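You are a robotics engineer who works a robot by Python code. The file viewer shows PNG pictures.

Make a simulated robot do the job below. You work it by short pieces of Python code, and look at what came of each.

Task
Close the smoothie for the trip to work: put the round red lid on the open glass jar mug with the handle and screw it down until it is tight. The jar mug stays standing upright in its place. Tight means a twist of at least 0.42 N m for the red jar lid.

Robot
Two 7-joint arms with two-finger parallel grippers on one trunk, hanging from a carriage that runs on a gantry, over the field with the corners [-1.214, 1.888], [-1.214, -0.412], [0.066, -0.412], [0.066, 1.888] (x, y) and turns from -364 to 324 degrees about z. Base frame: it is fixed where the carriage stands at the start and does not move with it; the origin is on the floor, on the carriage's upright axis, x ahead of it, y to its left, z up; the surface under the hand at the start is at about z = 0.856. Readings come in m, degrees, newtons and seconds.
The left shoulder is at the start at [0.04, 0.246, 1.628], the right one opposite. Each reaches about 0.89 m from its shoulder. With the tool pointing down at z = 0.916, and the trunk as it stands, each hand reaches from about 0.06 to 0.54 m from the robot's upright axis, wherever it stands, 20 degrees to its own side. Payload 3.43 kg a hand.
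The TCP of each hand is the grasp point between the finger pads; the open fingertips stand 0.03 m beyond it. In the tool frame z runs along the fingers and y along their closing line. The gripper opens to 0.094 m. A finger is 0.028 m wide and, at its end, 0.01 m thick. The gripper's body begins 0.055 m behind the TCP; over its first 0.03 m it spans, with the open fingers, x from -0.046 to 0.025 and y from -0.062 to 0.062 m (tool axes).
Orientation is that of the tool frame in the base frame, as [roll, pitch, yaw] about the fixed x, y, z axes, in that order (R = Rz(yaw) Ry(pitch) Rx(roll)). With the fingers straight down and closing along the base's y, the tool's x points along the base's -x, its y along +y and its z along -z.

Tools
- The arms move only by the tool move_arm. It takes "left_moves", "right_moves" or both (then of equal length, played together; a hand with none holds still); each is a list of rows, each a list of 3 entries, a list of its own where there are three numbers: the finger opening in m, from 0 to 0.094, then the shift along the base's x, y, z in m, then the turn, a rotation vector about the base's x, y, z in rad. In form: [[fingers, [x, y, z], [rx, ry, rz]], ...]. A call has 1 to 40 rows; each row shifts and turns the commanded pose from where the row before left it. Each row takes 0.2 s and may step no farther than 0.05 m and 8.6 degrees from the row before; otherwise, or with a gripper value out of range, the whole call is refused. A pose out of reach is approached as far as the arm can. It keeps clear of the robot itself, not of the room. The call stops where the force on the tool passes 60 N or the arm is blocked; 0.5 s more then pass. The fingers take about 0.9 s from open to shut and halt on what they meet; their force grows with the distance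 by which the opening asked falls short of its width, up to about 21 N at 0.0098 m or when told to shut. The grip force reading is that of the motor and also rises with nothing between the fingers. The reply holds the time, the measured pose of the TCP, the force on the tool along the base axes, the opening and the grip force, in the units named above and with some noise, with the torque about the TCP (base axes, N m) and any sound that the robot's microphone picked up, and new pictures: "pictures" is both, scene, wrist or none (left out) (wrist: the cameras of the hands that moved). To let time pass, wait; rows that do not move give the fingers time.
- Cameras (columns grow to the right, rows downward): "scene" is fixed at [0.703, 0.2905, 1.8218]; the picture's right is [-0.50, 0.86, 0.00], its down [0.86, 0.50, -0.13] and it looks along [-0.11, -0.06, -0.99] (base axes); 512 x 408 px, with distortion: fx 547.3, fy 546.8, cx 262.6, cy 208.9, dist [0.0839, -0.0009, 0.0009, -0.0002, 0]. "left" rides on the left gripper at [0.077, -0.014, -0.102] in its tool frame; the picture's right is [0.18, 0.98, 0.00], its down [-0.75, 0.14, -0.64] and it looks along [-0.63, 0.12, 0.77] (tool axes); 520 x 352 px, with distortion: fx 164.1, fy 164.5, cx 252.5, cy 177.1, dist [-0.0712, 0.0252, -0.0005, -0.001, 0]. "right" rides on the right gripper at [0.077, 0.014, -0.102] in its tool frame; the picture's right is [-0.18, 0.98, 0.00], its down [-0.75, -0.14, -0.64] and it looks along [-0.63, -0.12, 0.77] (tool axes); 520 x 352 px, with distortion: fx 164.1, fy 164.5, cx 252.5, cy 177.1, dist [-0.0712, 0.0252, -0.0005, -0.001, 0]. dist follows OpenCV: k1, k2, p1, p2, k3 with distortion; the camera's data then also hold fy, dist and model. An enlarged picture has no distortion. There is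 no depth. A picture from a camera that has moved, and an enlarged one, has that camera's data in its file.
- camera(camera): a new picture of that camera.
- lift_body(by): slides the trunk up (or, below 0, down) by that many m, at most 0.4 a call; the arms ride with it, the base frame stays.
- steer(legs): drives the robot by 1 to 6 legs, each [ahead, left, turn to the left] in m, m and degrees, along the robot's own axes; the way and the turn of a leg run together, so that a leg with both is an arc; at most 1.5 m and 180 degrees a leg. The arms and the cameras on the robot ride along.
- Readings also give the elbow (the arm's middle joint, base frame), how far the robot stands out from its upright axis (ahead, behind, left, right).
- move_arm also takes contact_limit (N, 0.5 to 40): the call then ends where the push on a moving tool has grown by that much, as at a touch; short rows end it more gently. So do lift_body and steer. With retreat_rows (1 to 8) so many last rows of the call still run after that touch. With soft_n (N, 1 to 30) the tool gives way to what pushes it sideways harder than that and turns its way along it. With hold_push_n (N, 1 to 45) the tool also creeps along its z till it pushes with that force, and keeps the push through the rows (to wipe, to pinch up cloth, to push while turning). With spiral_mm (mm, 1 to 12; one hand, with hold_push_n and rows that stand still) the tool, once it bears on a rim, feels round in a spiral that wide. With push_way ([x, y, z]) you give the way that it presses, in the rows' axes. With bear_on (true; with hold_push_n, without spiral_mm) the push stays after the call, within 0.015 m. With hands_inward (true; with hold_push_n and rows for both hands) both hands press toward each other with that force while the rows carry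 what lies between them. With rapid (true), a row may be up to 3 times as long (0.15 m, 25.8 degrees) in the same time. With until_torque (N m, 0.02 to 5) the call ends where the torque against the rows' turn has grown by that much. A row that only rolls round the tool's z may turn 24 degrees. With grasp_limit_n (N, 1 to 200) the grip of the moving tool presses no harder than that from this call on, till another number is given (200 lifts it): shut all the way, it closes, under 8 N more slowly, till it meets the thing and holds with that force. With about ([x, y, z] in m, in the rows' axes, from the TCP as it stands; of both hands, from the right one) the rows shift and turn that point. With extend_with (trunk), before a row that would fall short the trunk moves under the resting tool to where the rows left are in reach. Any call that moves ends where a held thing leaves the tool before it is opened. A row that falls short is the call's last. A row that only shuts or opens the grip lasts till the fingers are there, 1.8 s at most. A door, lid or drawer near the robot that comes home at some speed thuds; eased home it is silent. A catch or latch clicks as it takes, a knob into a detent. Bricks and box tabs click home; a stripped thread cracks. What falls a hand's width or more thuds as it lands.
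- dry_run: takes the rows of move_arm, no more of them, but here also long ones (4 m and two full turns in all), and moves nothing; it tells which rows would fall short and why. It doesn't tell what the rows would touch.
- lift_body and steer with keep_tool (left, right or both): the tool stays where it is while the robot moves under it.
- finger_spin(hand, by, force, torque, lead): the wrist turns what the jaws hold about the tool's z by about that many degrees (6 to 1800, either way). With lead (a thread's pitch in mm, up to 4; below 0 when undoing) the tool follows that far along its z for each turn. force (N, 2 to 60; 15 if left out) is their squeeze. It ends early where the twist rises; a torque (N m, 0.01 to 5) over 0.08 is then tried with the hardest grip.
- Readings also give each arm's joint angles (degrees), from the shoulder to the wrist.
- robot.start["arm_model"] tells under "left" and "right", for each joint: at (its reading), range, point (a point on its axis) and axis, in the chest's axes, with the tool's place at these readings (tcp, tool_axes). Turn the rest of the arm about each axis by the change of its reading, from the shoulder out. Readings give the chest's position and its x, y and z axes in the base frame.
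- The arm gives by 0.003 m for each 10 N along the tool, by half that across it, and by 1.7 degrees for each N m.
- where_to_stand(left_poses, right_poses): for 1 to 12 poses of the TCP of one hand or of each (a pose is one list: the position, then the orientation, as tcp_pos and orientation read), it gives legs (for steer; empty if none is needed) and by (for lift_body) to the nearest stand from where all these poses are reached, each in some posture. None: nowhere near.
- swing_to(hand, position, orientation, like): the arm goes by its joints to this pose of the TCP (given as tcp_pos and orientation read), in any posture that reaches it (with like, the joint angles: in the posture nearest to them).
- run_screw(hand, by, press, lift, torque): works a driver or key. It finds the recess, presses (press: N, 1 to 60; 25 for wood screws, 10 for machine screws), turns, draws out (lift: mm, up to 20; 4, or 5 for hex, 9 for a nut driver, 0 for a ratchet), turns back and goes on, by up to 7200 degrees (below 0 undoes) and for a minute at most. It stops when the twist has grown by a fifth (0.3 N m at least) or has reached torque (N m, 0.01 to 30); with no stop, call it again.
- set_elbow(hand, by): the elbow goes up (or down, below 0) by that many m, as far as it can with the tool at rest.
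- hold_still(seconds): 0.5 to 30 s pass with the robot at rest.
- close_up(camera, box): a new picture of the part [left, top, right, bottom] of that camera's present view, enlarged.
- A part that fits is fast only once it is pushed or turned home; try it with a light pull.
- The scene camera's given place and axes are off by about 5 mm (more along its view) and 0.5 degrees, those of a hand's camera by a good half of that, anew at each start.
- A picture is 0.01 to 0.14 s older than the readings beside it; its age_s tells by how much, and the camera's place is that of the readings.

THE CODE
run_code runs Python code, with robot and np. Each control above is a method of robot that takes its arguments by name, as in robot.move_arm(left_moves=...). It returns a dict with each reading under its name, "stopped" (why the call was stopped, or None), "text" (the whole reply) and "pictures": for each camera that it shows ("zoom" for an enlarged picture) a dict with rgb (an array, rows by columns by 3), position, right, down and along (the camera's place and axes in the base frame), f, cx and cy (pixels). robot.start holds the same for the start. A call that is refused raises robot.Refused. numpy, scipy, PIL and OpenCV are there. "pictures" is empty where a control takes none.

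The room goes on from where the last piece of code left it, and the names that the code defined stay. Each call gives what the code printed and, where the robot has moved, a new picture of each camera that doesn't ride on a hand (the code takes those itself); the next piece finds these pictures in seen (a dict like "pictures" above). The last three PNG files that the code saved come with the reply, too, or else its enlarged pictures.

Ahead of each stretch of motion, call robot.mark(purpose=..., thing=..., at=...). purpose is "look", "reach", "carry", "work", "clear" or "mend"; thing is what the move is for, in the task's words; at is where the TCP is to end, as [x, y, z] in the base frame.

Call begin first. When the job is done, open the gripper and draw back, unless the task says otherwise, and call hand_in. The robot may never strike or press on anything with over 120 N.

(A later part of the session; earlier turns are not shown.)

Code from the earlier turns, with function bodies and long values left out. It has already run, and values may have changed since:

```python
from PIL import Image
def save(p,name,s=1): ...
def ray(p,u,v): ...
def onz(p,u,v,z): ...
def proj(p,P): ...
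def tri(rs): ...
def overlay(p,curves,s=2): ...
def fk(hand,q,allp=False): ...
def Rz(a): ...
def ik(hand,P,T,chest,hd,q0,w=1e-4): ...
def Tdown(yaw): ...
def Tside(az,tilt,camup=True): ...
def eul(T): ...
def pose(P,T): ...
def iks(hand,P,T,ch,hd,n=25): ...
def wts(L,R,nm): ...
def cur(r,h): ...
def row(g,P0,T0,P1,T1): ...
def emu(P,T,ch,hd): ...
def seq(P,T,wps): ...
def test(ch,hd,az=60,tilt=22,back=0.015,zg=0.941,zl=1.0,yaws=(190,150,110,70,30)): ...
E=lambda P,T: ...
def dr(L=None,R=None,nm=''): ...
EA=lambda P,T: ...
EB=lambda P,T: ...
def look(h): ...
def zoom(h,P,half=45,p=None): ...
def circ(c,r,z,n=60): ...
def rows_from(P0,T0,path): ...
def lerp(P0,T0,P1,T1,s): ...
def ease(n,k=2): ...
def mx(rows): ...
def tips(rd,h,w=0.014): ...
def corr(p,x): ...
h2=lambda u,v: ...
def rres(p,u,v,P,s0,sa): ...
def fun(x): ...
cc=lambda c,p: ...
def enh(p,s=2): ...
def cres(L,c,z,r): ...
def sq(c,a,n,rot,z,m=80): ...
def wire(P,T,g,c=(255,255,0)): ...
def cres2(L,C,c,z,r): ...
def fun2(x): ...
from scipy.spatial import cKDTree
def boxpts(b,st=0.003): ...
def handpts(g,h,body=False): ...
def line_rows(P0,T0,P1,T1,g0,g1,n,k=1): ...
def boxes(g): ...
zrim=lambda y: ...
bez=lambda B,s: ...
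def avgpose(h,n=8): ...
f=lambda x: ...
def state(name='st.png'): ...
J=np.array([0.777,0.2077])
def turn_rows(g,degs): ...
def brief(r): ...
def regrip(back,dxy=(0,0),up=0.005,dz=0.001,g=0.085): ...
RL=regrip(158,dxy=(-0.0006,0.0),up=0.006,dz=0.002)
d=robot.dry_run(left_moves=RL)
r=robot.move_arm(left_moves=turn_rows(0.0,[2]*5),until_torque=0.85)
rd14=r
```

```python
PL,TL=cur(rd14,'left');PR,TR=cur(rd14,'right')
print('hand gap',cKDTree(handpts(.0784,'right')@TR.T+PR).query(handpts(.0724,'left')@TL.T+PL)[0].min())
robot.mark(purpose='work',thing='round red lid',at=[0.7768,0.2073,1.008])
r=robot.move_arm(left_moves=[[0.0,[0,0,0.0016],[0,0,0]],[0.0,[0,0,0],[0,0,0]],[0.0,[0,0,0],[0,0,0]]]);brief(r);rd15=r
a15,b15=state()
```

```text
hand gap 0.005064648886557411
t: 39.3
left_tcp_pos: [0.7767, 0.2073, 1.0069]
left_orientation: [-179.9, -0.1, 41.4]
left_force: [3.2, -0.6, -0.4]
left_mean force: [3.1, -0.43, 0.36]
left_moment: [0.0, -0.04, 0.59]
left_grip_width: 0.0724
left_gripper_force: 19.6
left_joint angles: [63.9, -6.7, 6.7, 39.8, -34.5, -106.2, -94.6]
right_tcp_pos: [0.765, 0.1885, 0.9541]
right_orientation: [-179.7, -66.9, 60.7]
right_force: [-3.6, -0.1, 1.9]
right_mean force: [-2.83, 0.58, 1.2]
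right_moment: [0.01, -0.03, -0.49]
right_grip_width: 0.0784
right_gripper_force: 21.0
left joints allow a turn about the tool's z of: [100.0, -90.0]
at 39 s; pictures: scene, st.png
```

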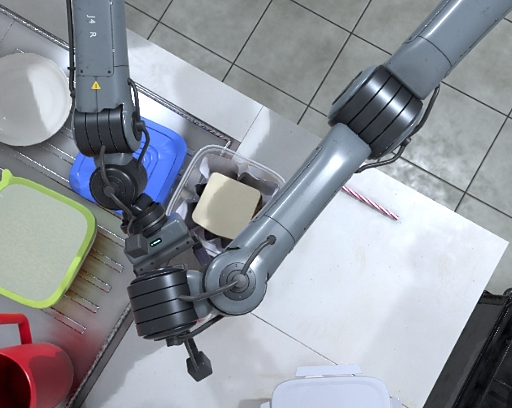

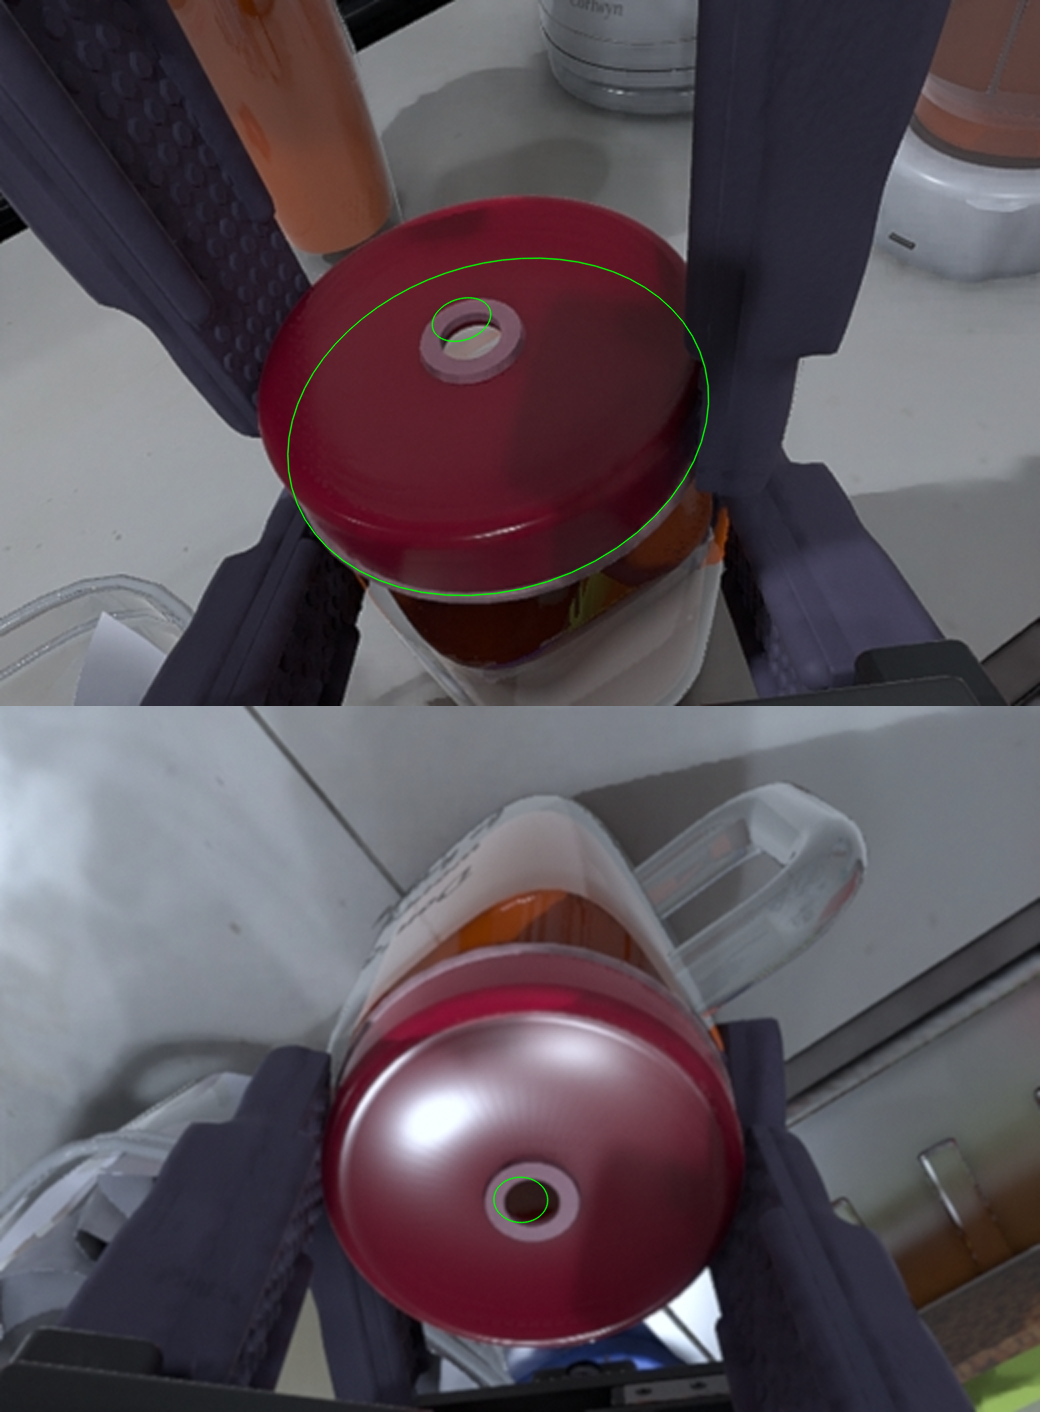

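```python
PL,TL=cur(rd15,'left');PR,TR=cur(rd15,'right')
hr=handpts(.0784,'right');hl=handpts(.0724,'left')
d,i=cKDTree(hr@TR.T+PR).query(hl@TL.T+PL);k=d.argmin();print(d[k],hl[k],hr[i[k]])
m=hl[:,2]>-0.04;print('fingers',d[m].min())
l15=look('left');r15=look('right')
Image.fromarray((255*(np.vstack([l15['rgb'],r15['rgb']])/255.)**0.6).astype(np.uint8)).resize((1040,1408),Image.LANCZOS).save('h.png')
zs=zoom('scene',[0.76,0.16,1.07],60);save(zs,'zs.png',2)
```

```text
0.0049888062103906495 [-0.014   0.0452  0.0297] [ 0.014   0.0392 -0.016 ]
fingers 0.0049888062103906495
at 39 s; pictures: h.png, zs.png
```

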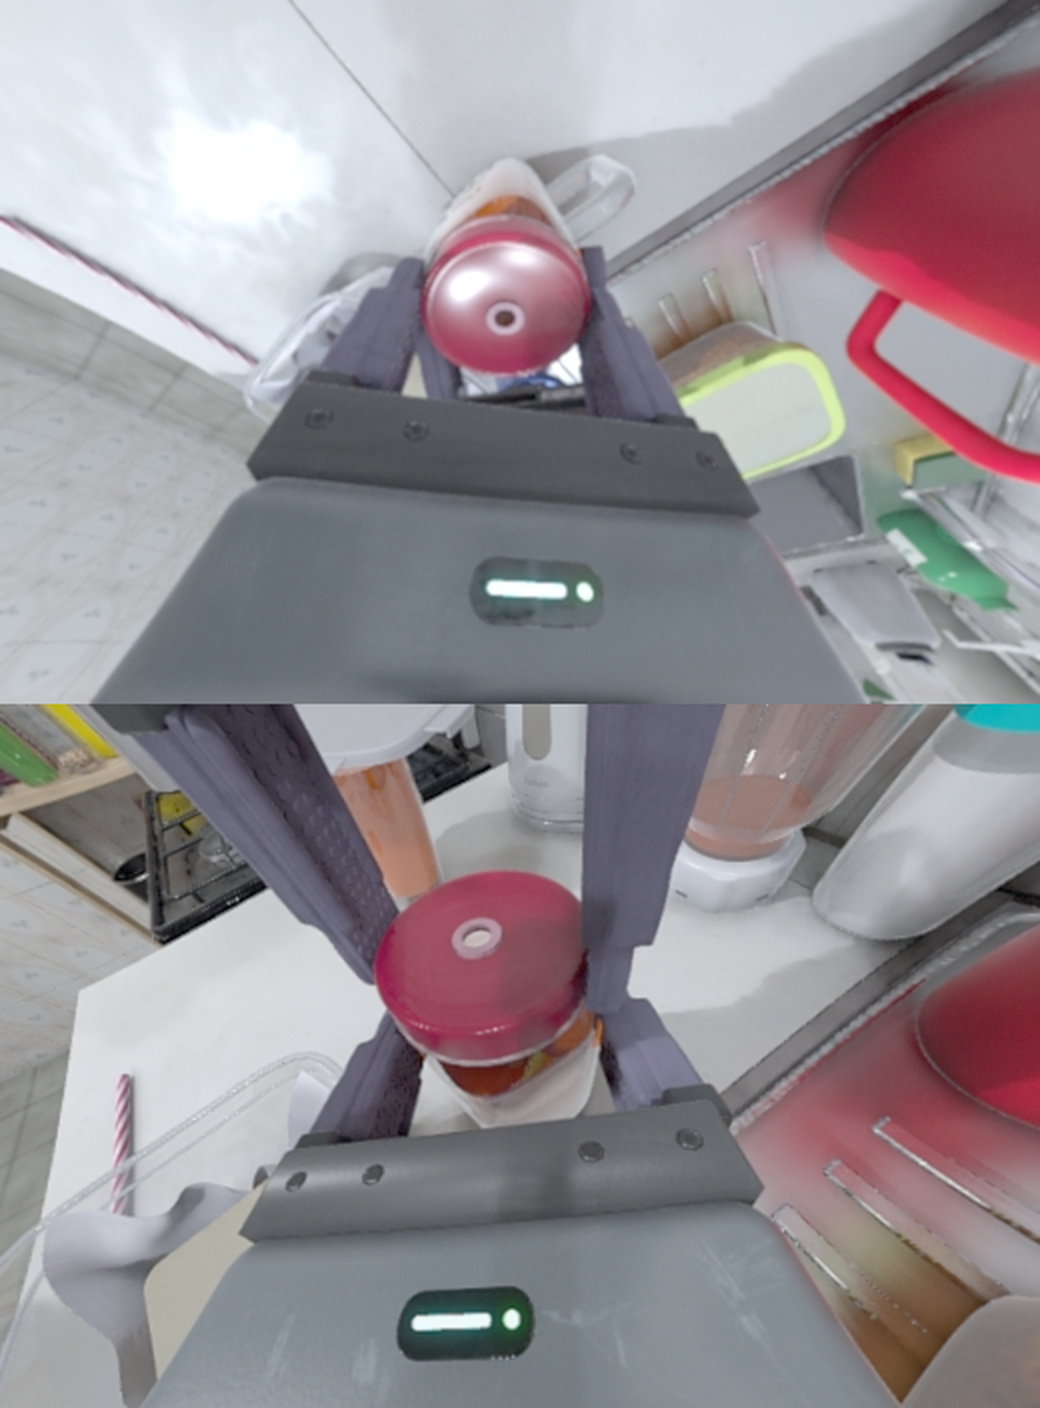

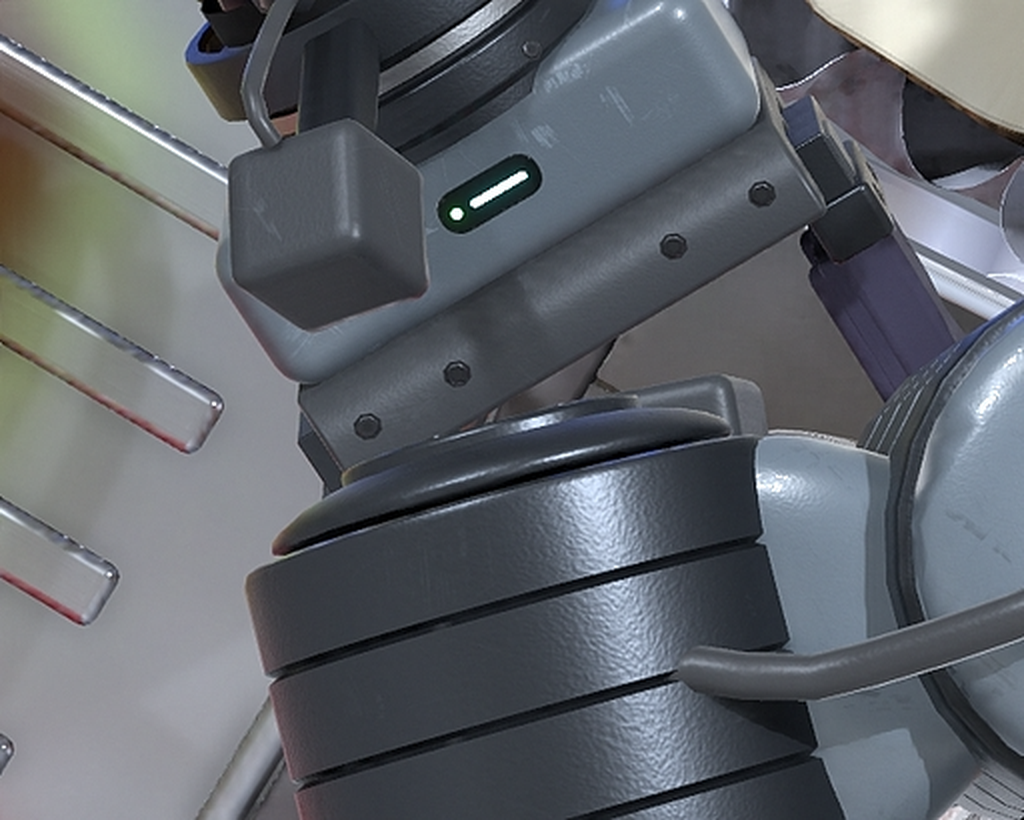

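```python
zc15=robot.close_up(camera='right',box=[265,110,365,200])['pictures']['zoom']
p=dict(cc('right',zc15));p['rgb']=np.clip(255*(p['rgb']/160.)**0.7,0,255)
fl=[(np.array([PL+TL@np.array(v) for v in((.014,.0362,.0297),(-.014,.0362,.0297),(-.014,.0452,.0297),(.014,.0452,.0297))]),(255,255,0)),
(np.array([PL+TL@np.array(v)+[0,0,-0.005] for v in((.014,.0362,.0297),(-.014,.0362,.0297),(-.014,.0452,.0297),(.014,.0452,.0297))]),(255,0,0)),
(np.array([PR+TR@np.array(v) for v in((.014,.0392,.0297),(.014,.0392,-.04),(.014,.052,-.04),(.014,.052,.005))]),(0,255,0))]
Image.fromarray(np.vstack([overlay(p,fl),enh(p)])).save('o.png')
```

```text
at 39 s; pictures: o.png
```

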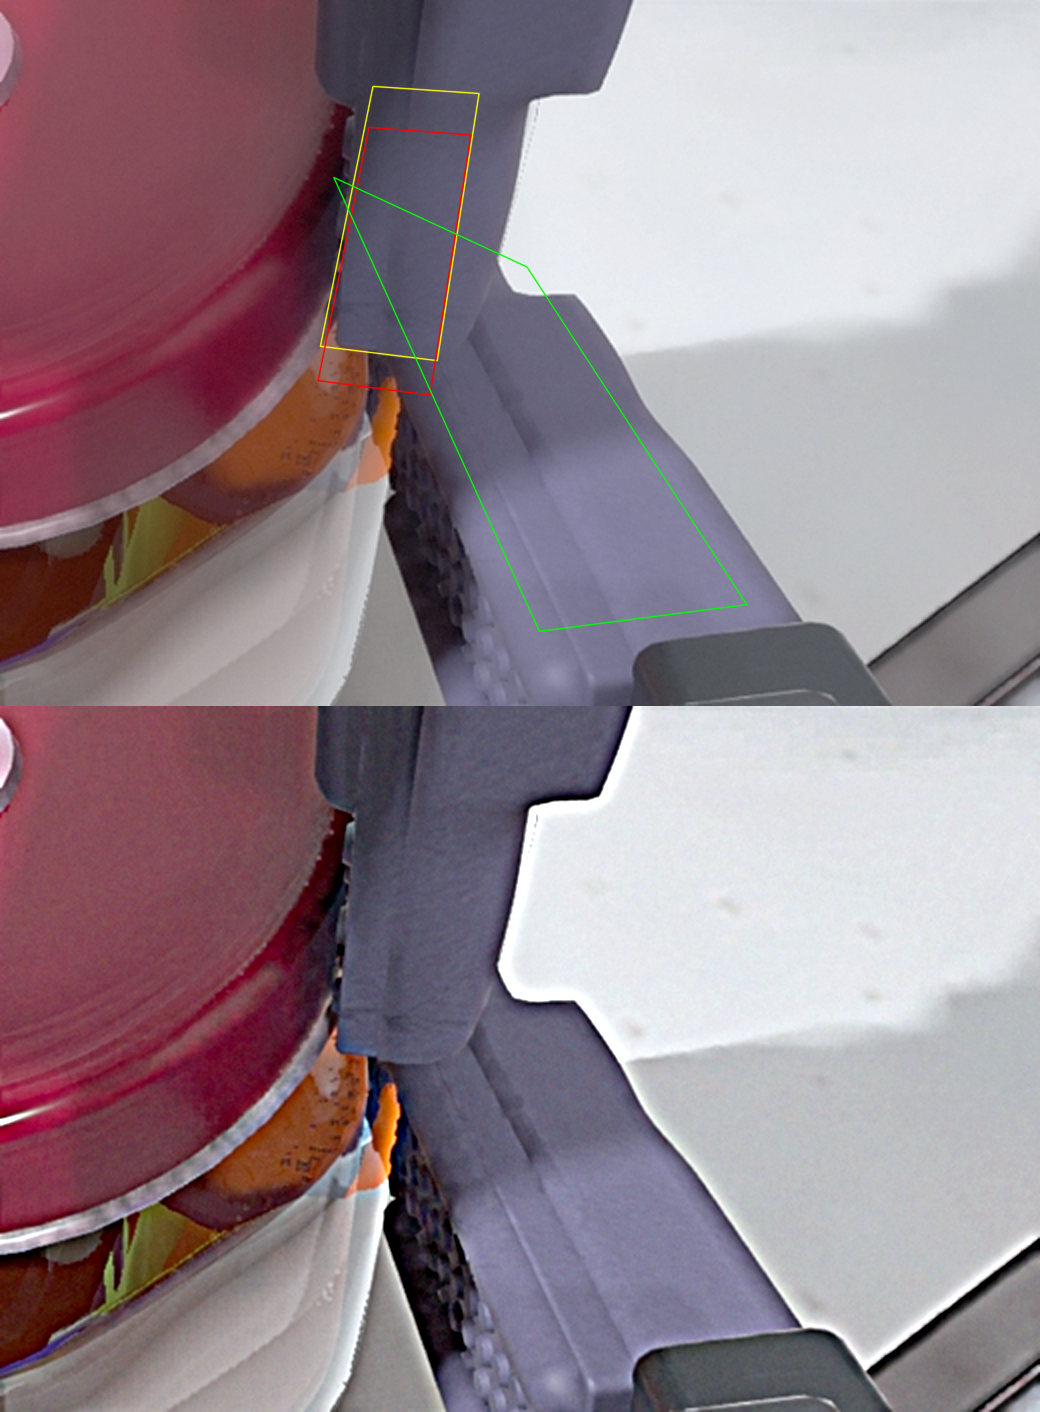

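```python
Z=[[0,0,0],[0,0,0]]
robot.mark(purpose='clear',thing='glass jar mug with the red lid',at=[0.777,0.207,1.208])
r=robot.move_arm(left_moves=[[0.085,*Z],[0.085,*Z]],right_moves=[[0.0,*Z],[0.094,*Z]]);brief(r)
if r['stopped'] is None and r['left_grip_width']>0.082 and r['right_grip_width']>0.091:
    r=robot.lift_body(by=0.2);brief(r);rd16=r
l16=look('left');r16=look('right')
Image.fromarray(np.vstack([l16['rgb'],r16['rgb']])).resize((1040,1408),Image.LANCZOS).save('h.png')
za16=zoom('left',[*J,0.96],55,p=l16);zb16=zoom('right',[*J,0.98],55,p=r16)
cs=[(circ(J,0.036,0.990),(0,255,0)),(circ(J,0.037,0.972),(255,255,0)),(sq(J,0.037,3.5,2,0.865),(0,255,255))]
Image.fromarray(np.vstack([overlay(cc('left',za16),cs),overlay(cc('right',zb16),cs)])).save('o.png')
```

```text
t: 40.7
left_tcp_pos: [0.7771, 0.2075, 1.0098]
left_orientation: [-179.9, -0.1, 40.2]
left_force: [-0.1, 1.1, 0.3]
left_mean force: [1.12, -0.4, -1.14]
left_moment: [0.0, 0.0, 0.01]
left_grip_width: 0.0847
left_gripper_force: 0.0
left_joint angles: [64.0, -6.8, 6.9, 39.8, -35.0, -106.5, -95.3]
right_tcp_pos: [0.7653, 0.1877, 0.954]
right_orientation: [-179.7, -67.0, 61.7]
right_force: [0.6, 0.8, 0.1]
right_mean force: [-1.27, 0.3, 0.33]
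right_moment: [0.02, 0.02, -0.01]
right_grip_width: 0.0941
right_gripper_force: 0.2
left joints allow a turn about the tool's z of: [100.0, -90.0]
right joints allow a turn about the tool's z of: [360.0, -110.0]
t: 43.8
left_tcp_pos: [0.7773, 0.2075, 1.2087]
left_orientation: [-179.9, -0.1, 40.2]
left_force: [-0.3, 0.9, 0.2]
left_moment: [0.0, 0.01, 0.01]
left_grip_width: 0.0847
left_gripper_force: 0.0
left_joint angles: [64.1, -6.8, 6.9, 39.6, -34.9, -106.5, -95.2]
right_tcp_pos: [0.766, 0.1877, 1.154]
right_orientation: [-179.6, -67.0, 61.6]
right_force: [-0.4, -0.5, 0.1]
right_moment: [-0.02, 0.04, -0.06]
right_grip_width: 0.0941
right_gripper_force: 0.1
at 44 s; pictures: scene, h.png, o.png
```

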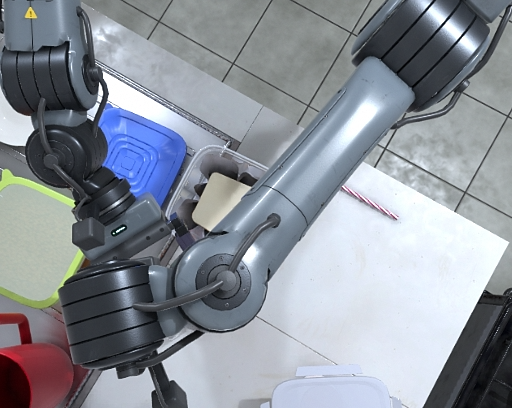

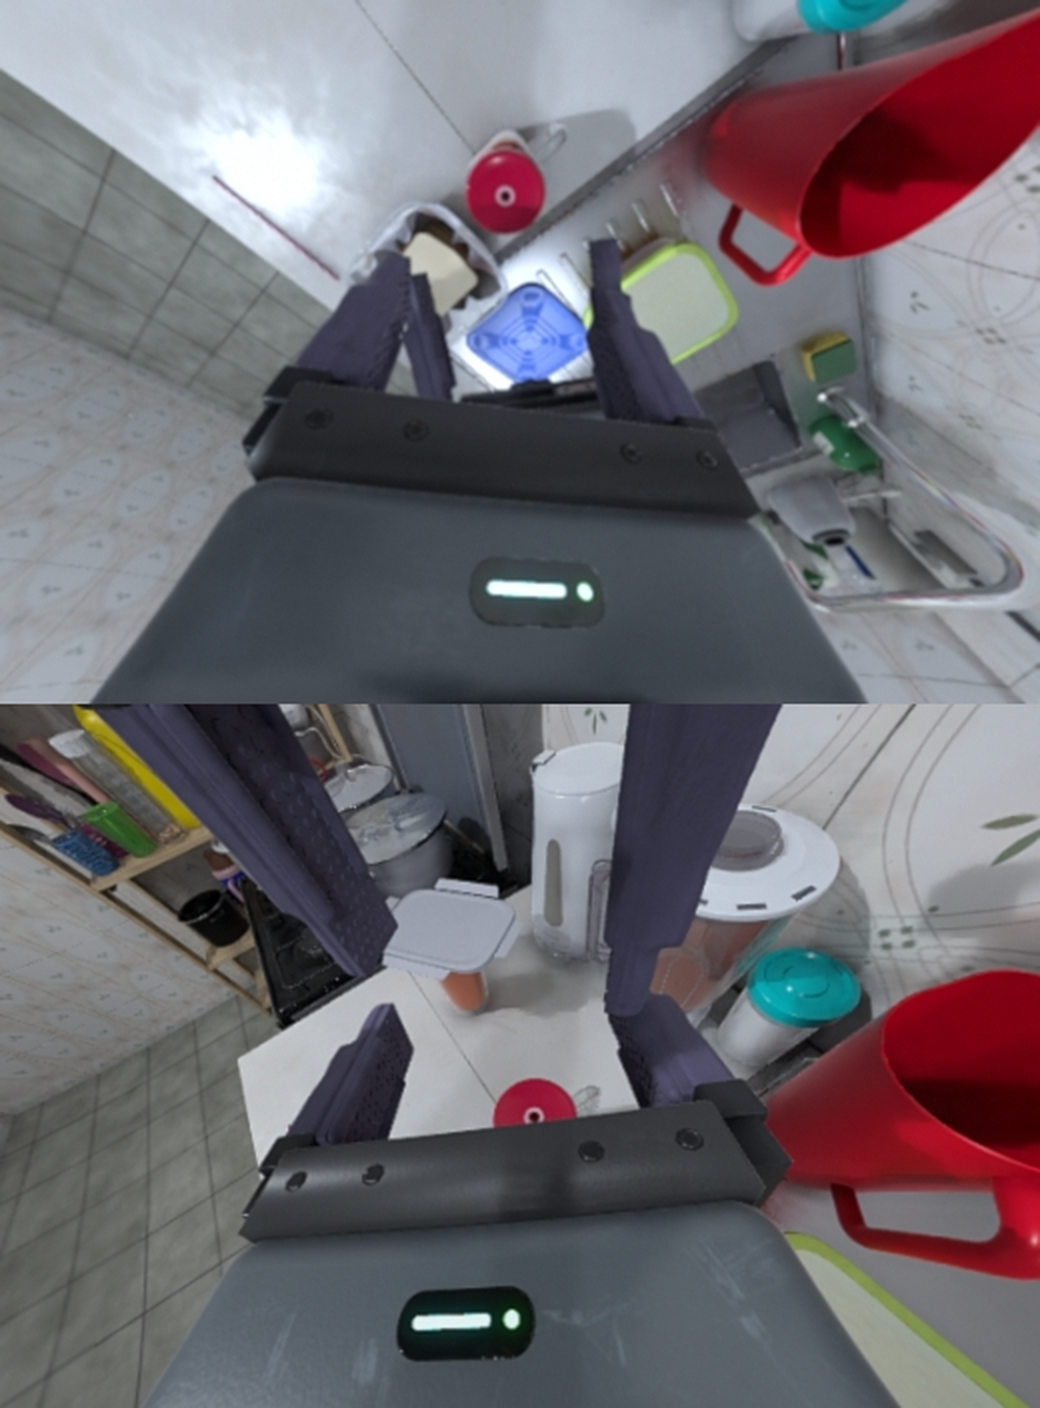

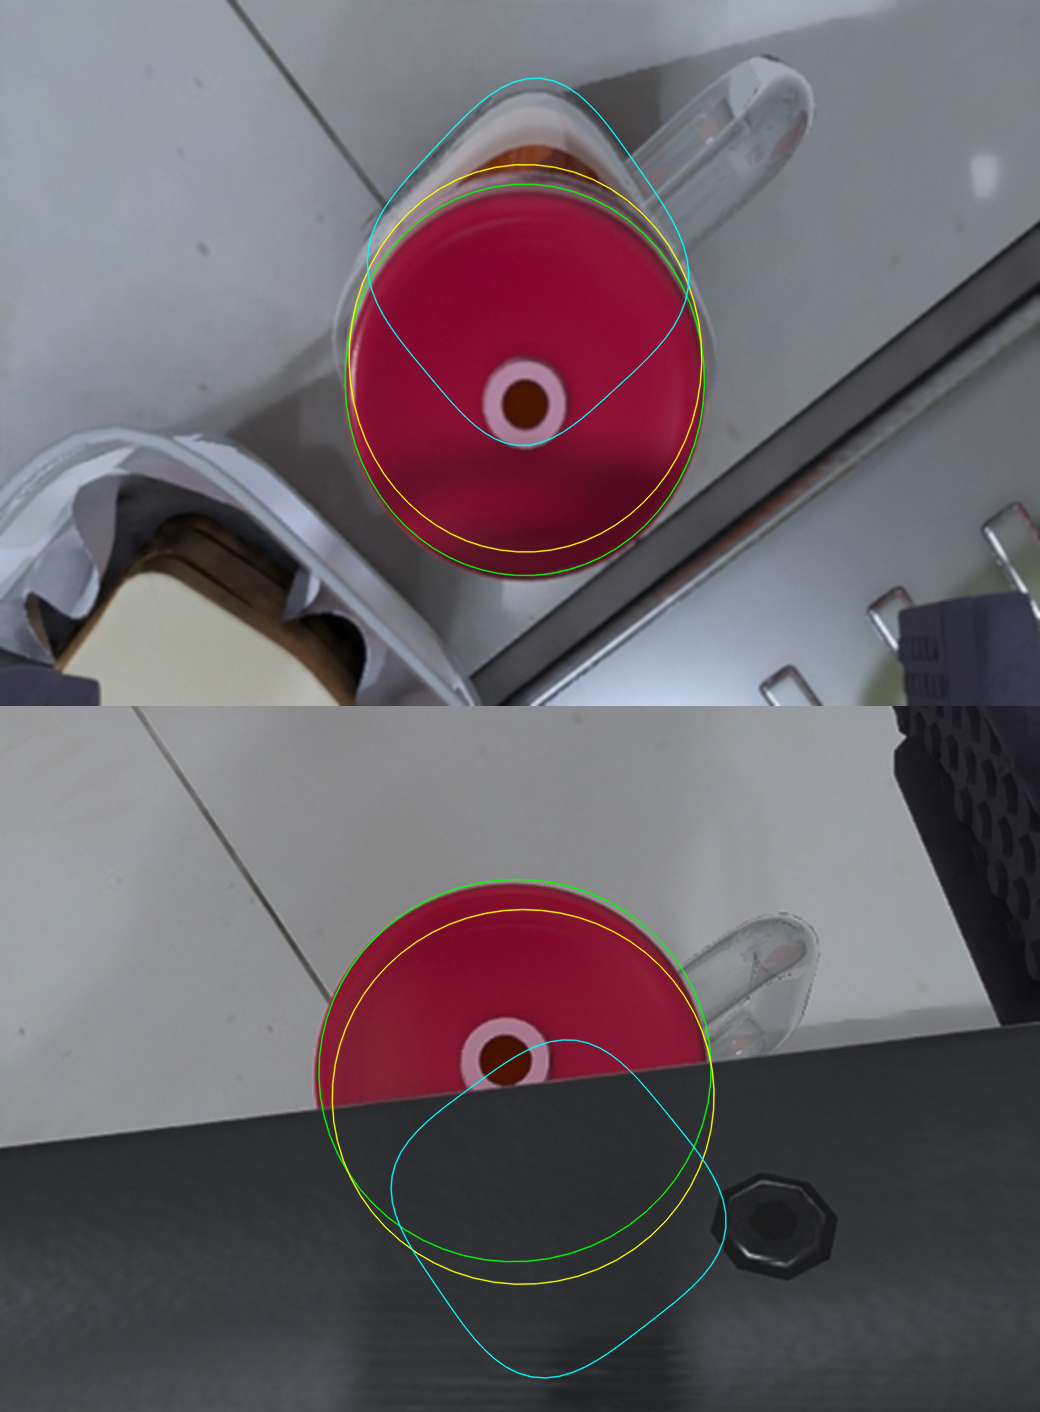

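Request:
hand_in()

```text
Handed in.
```

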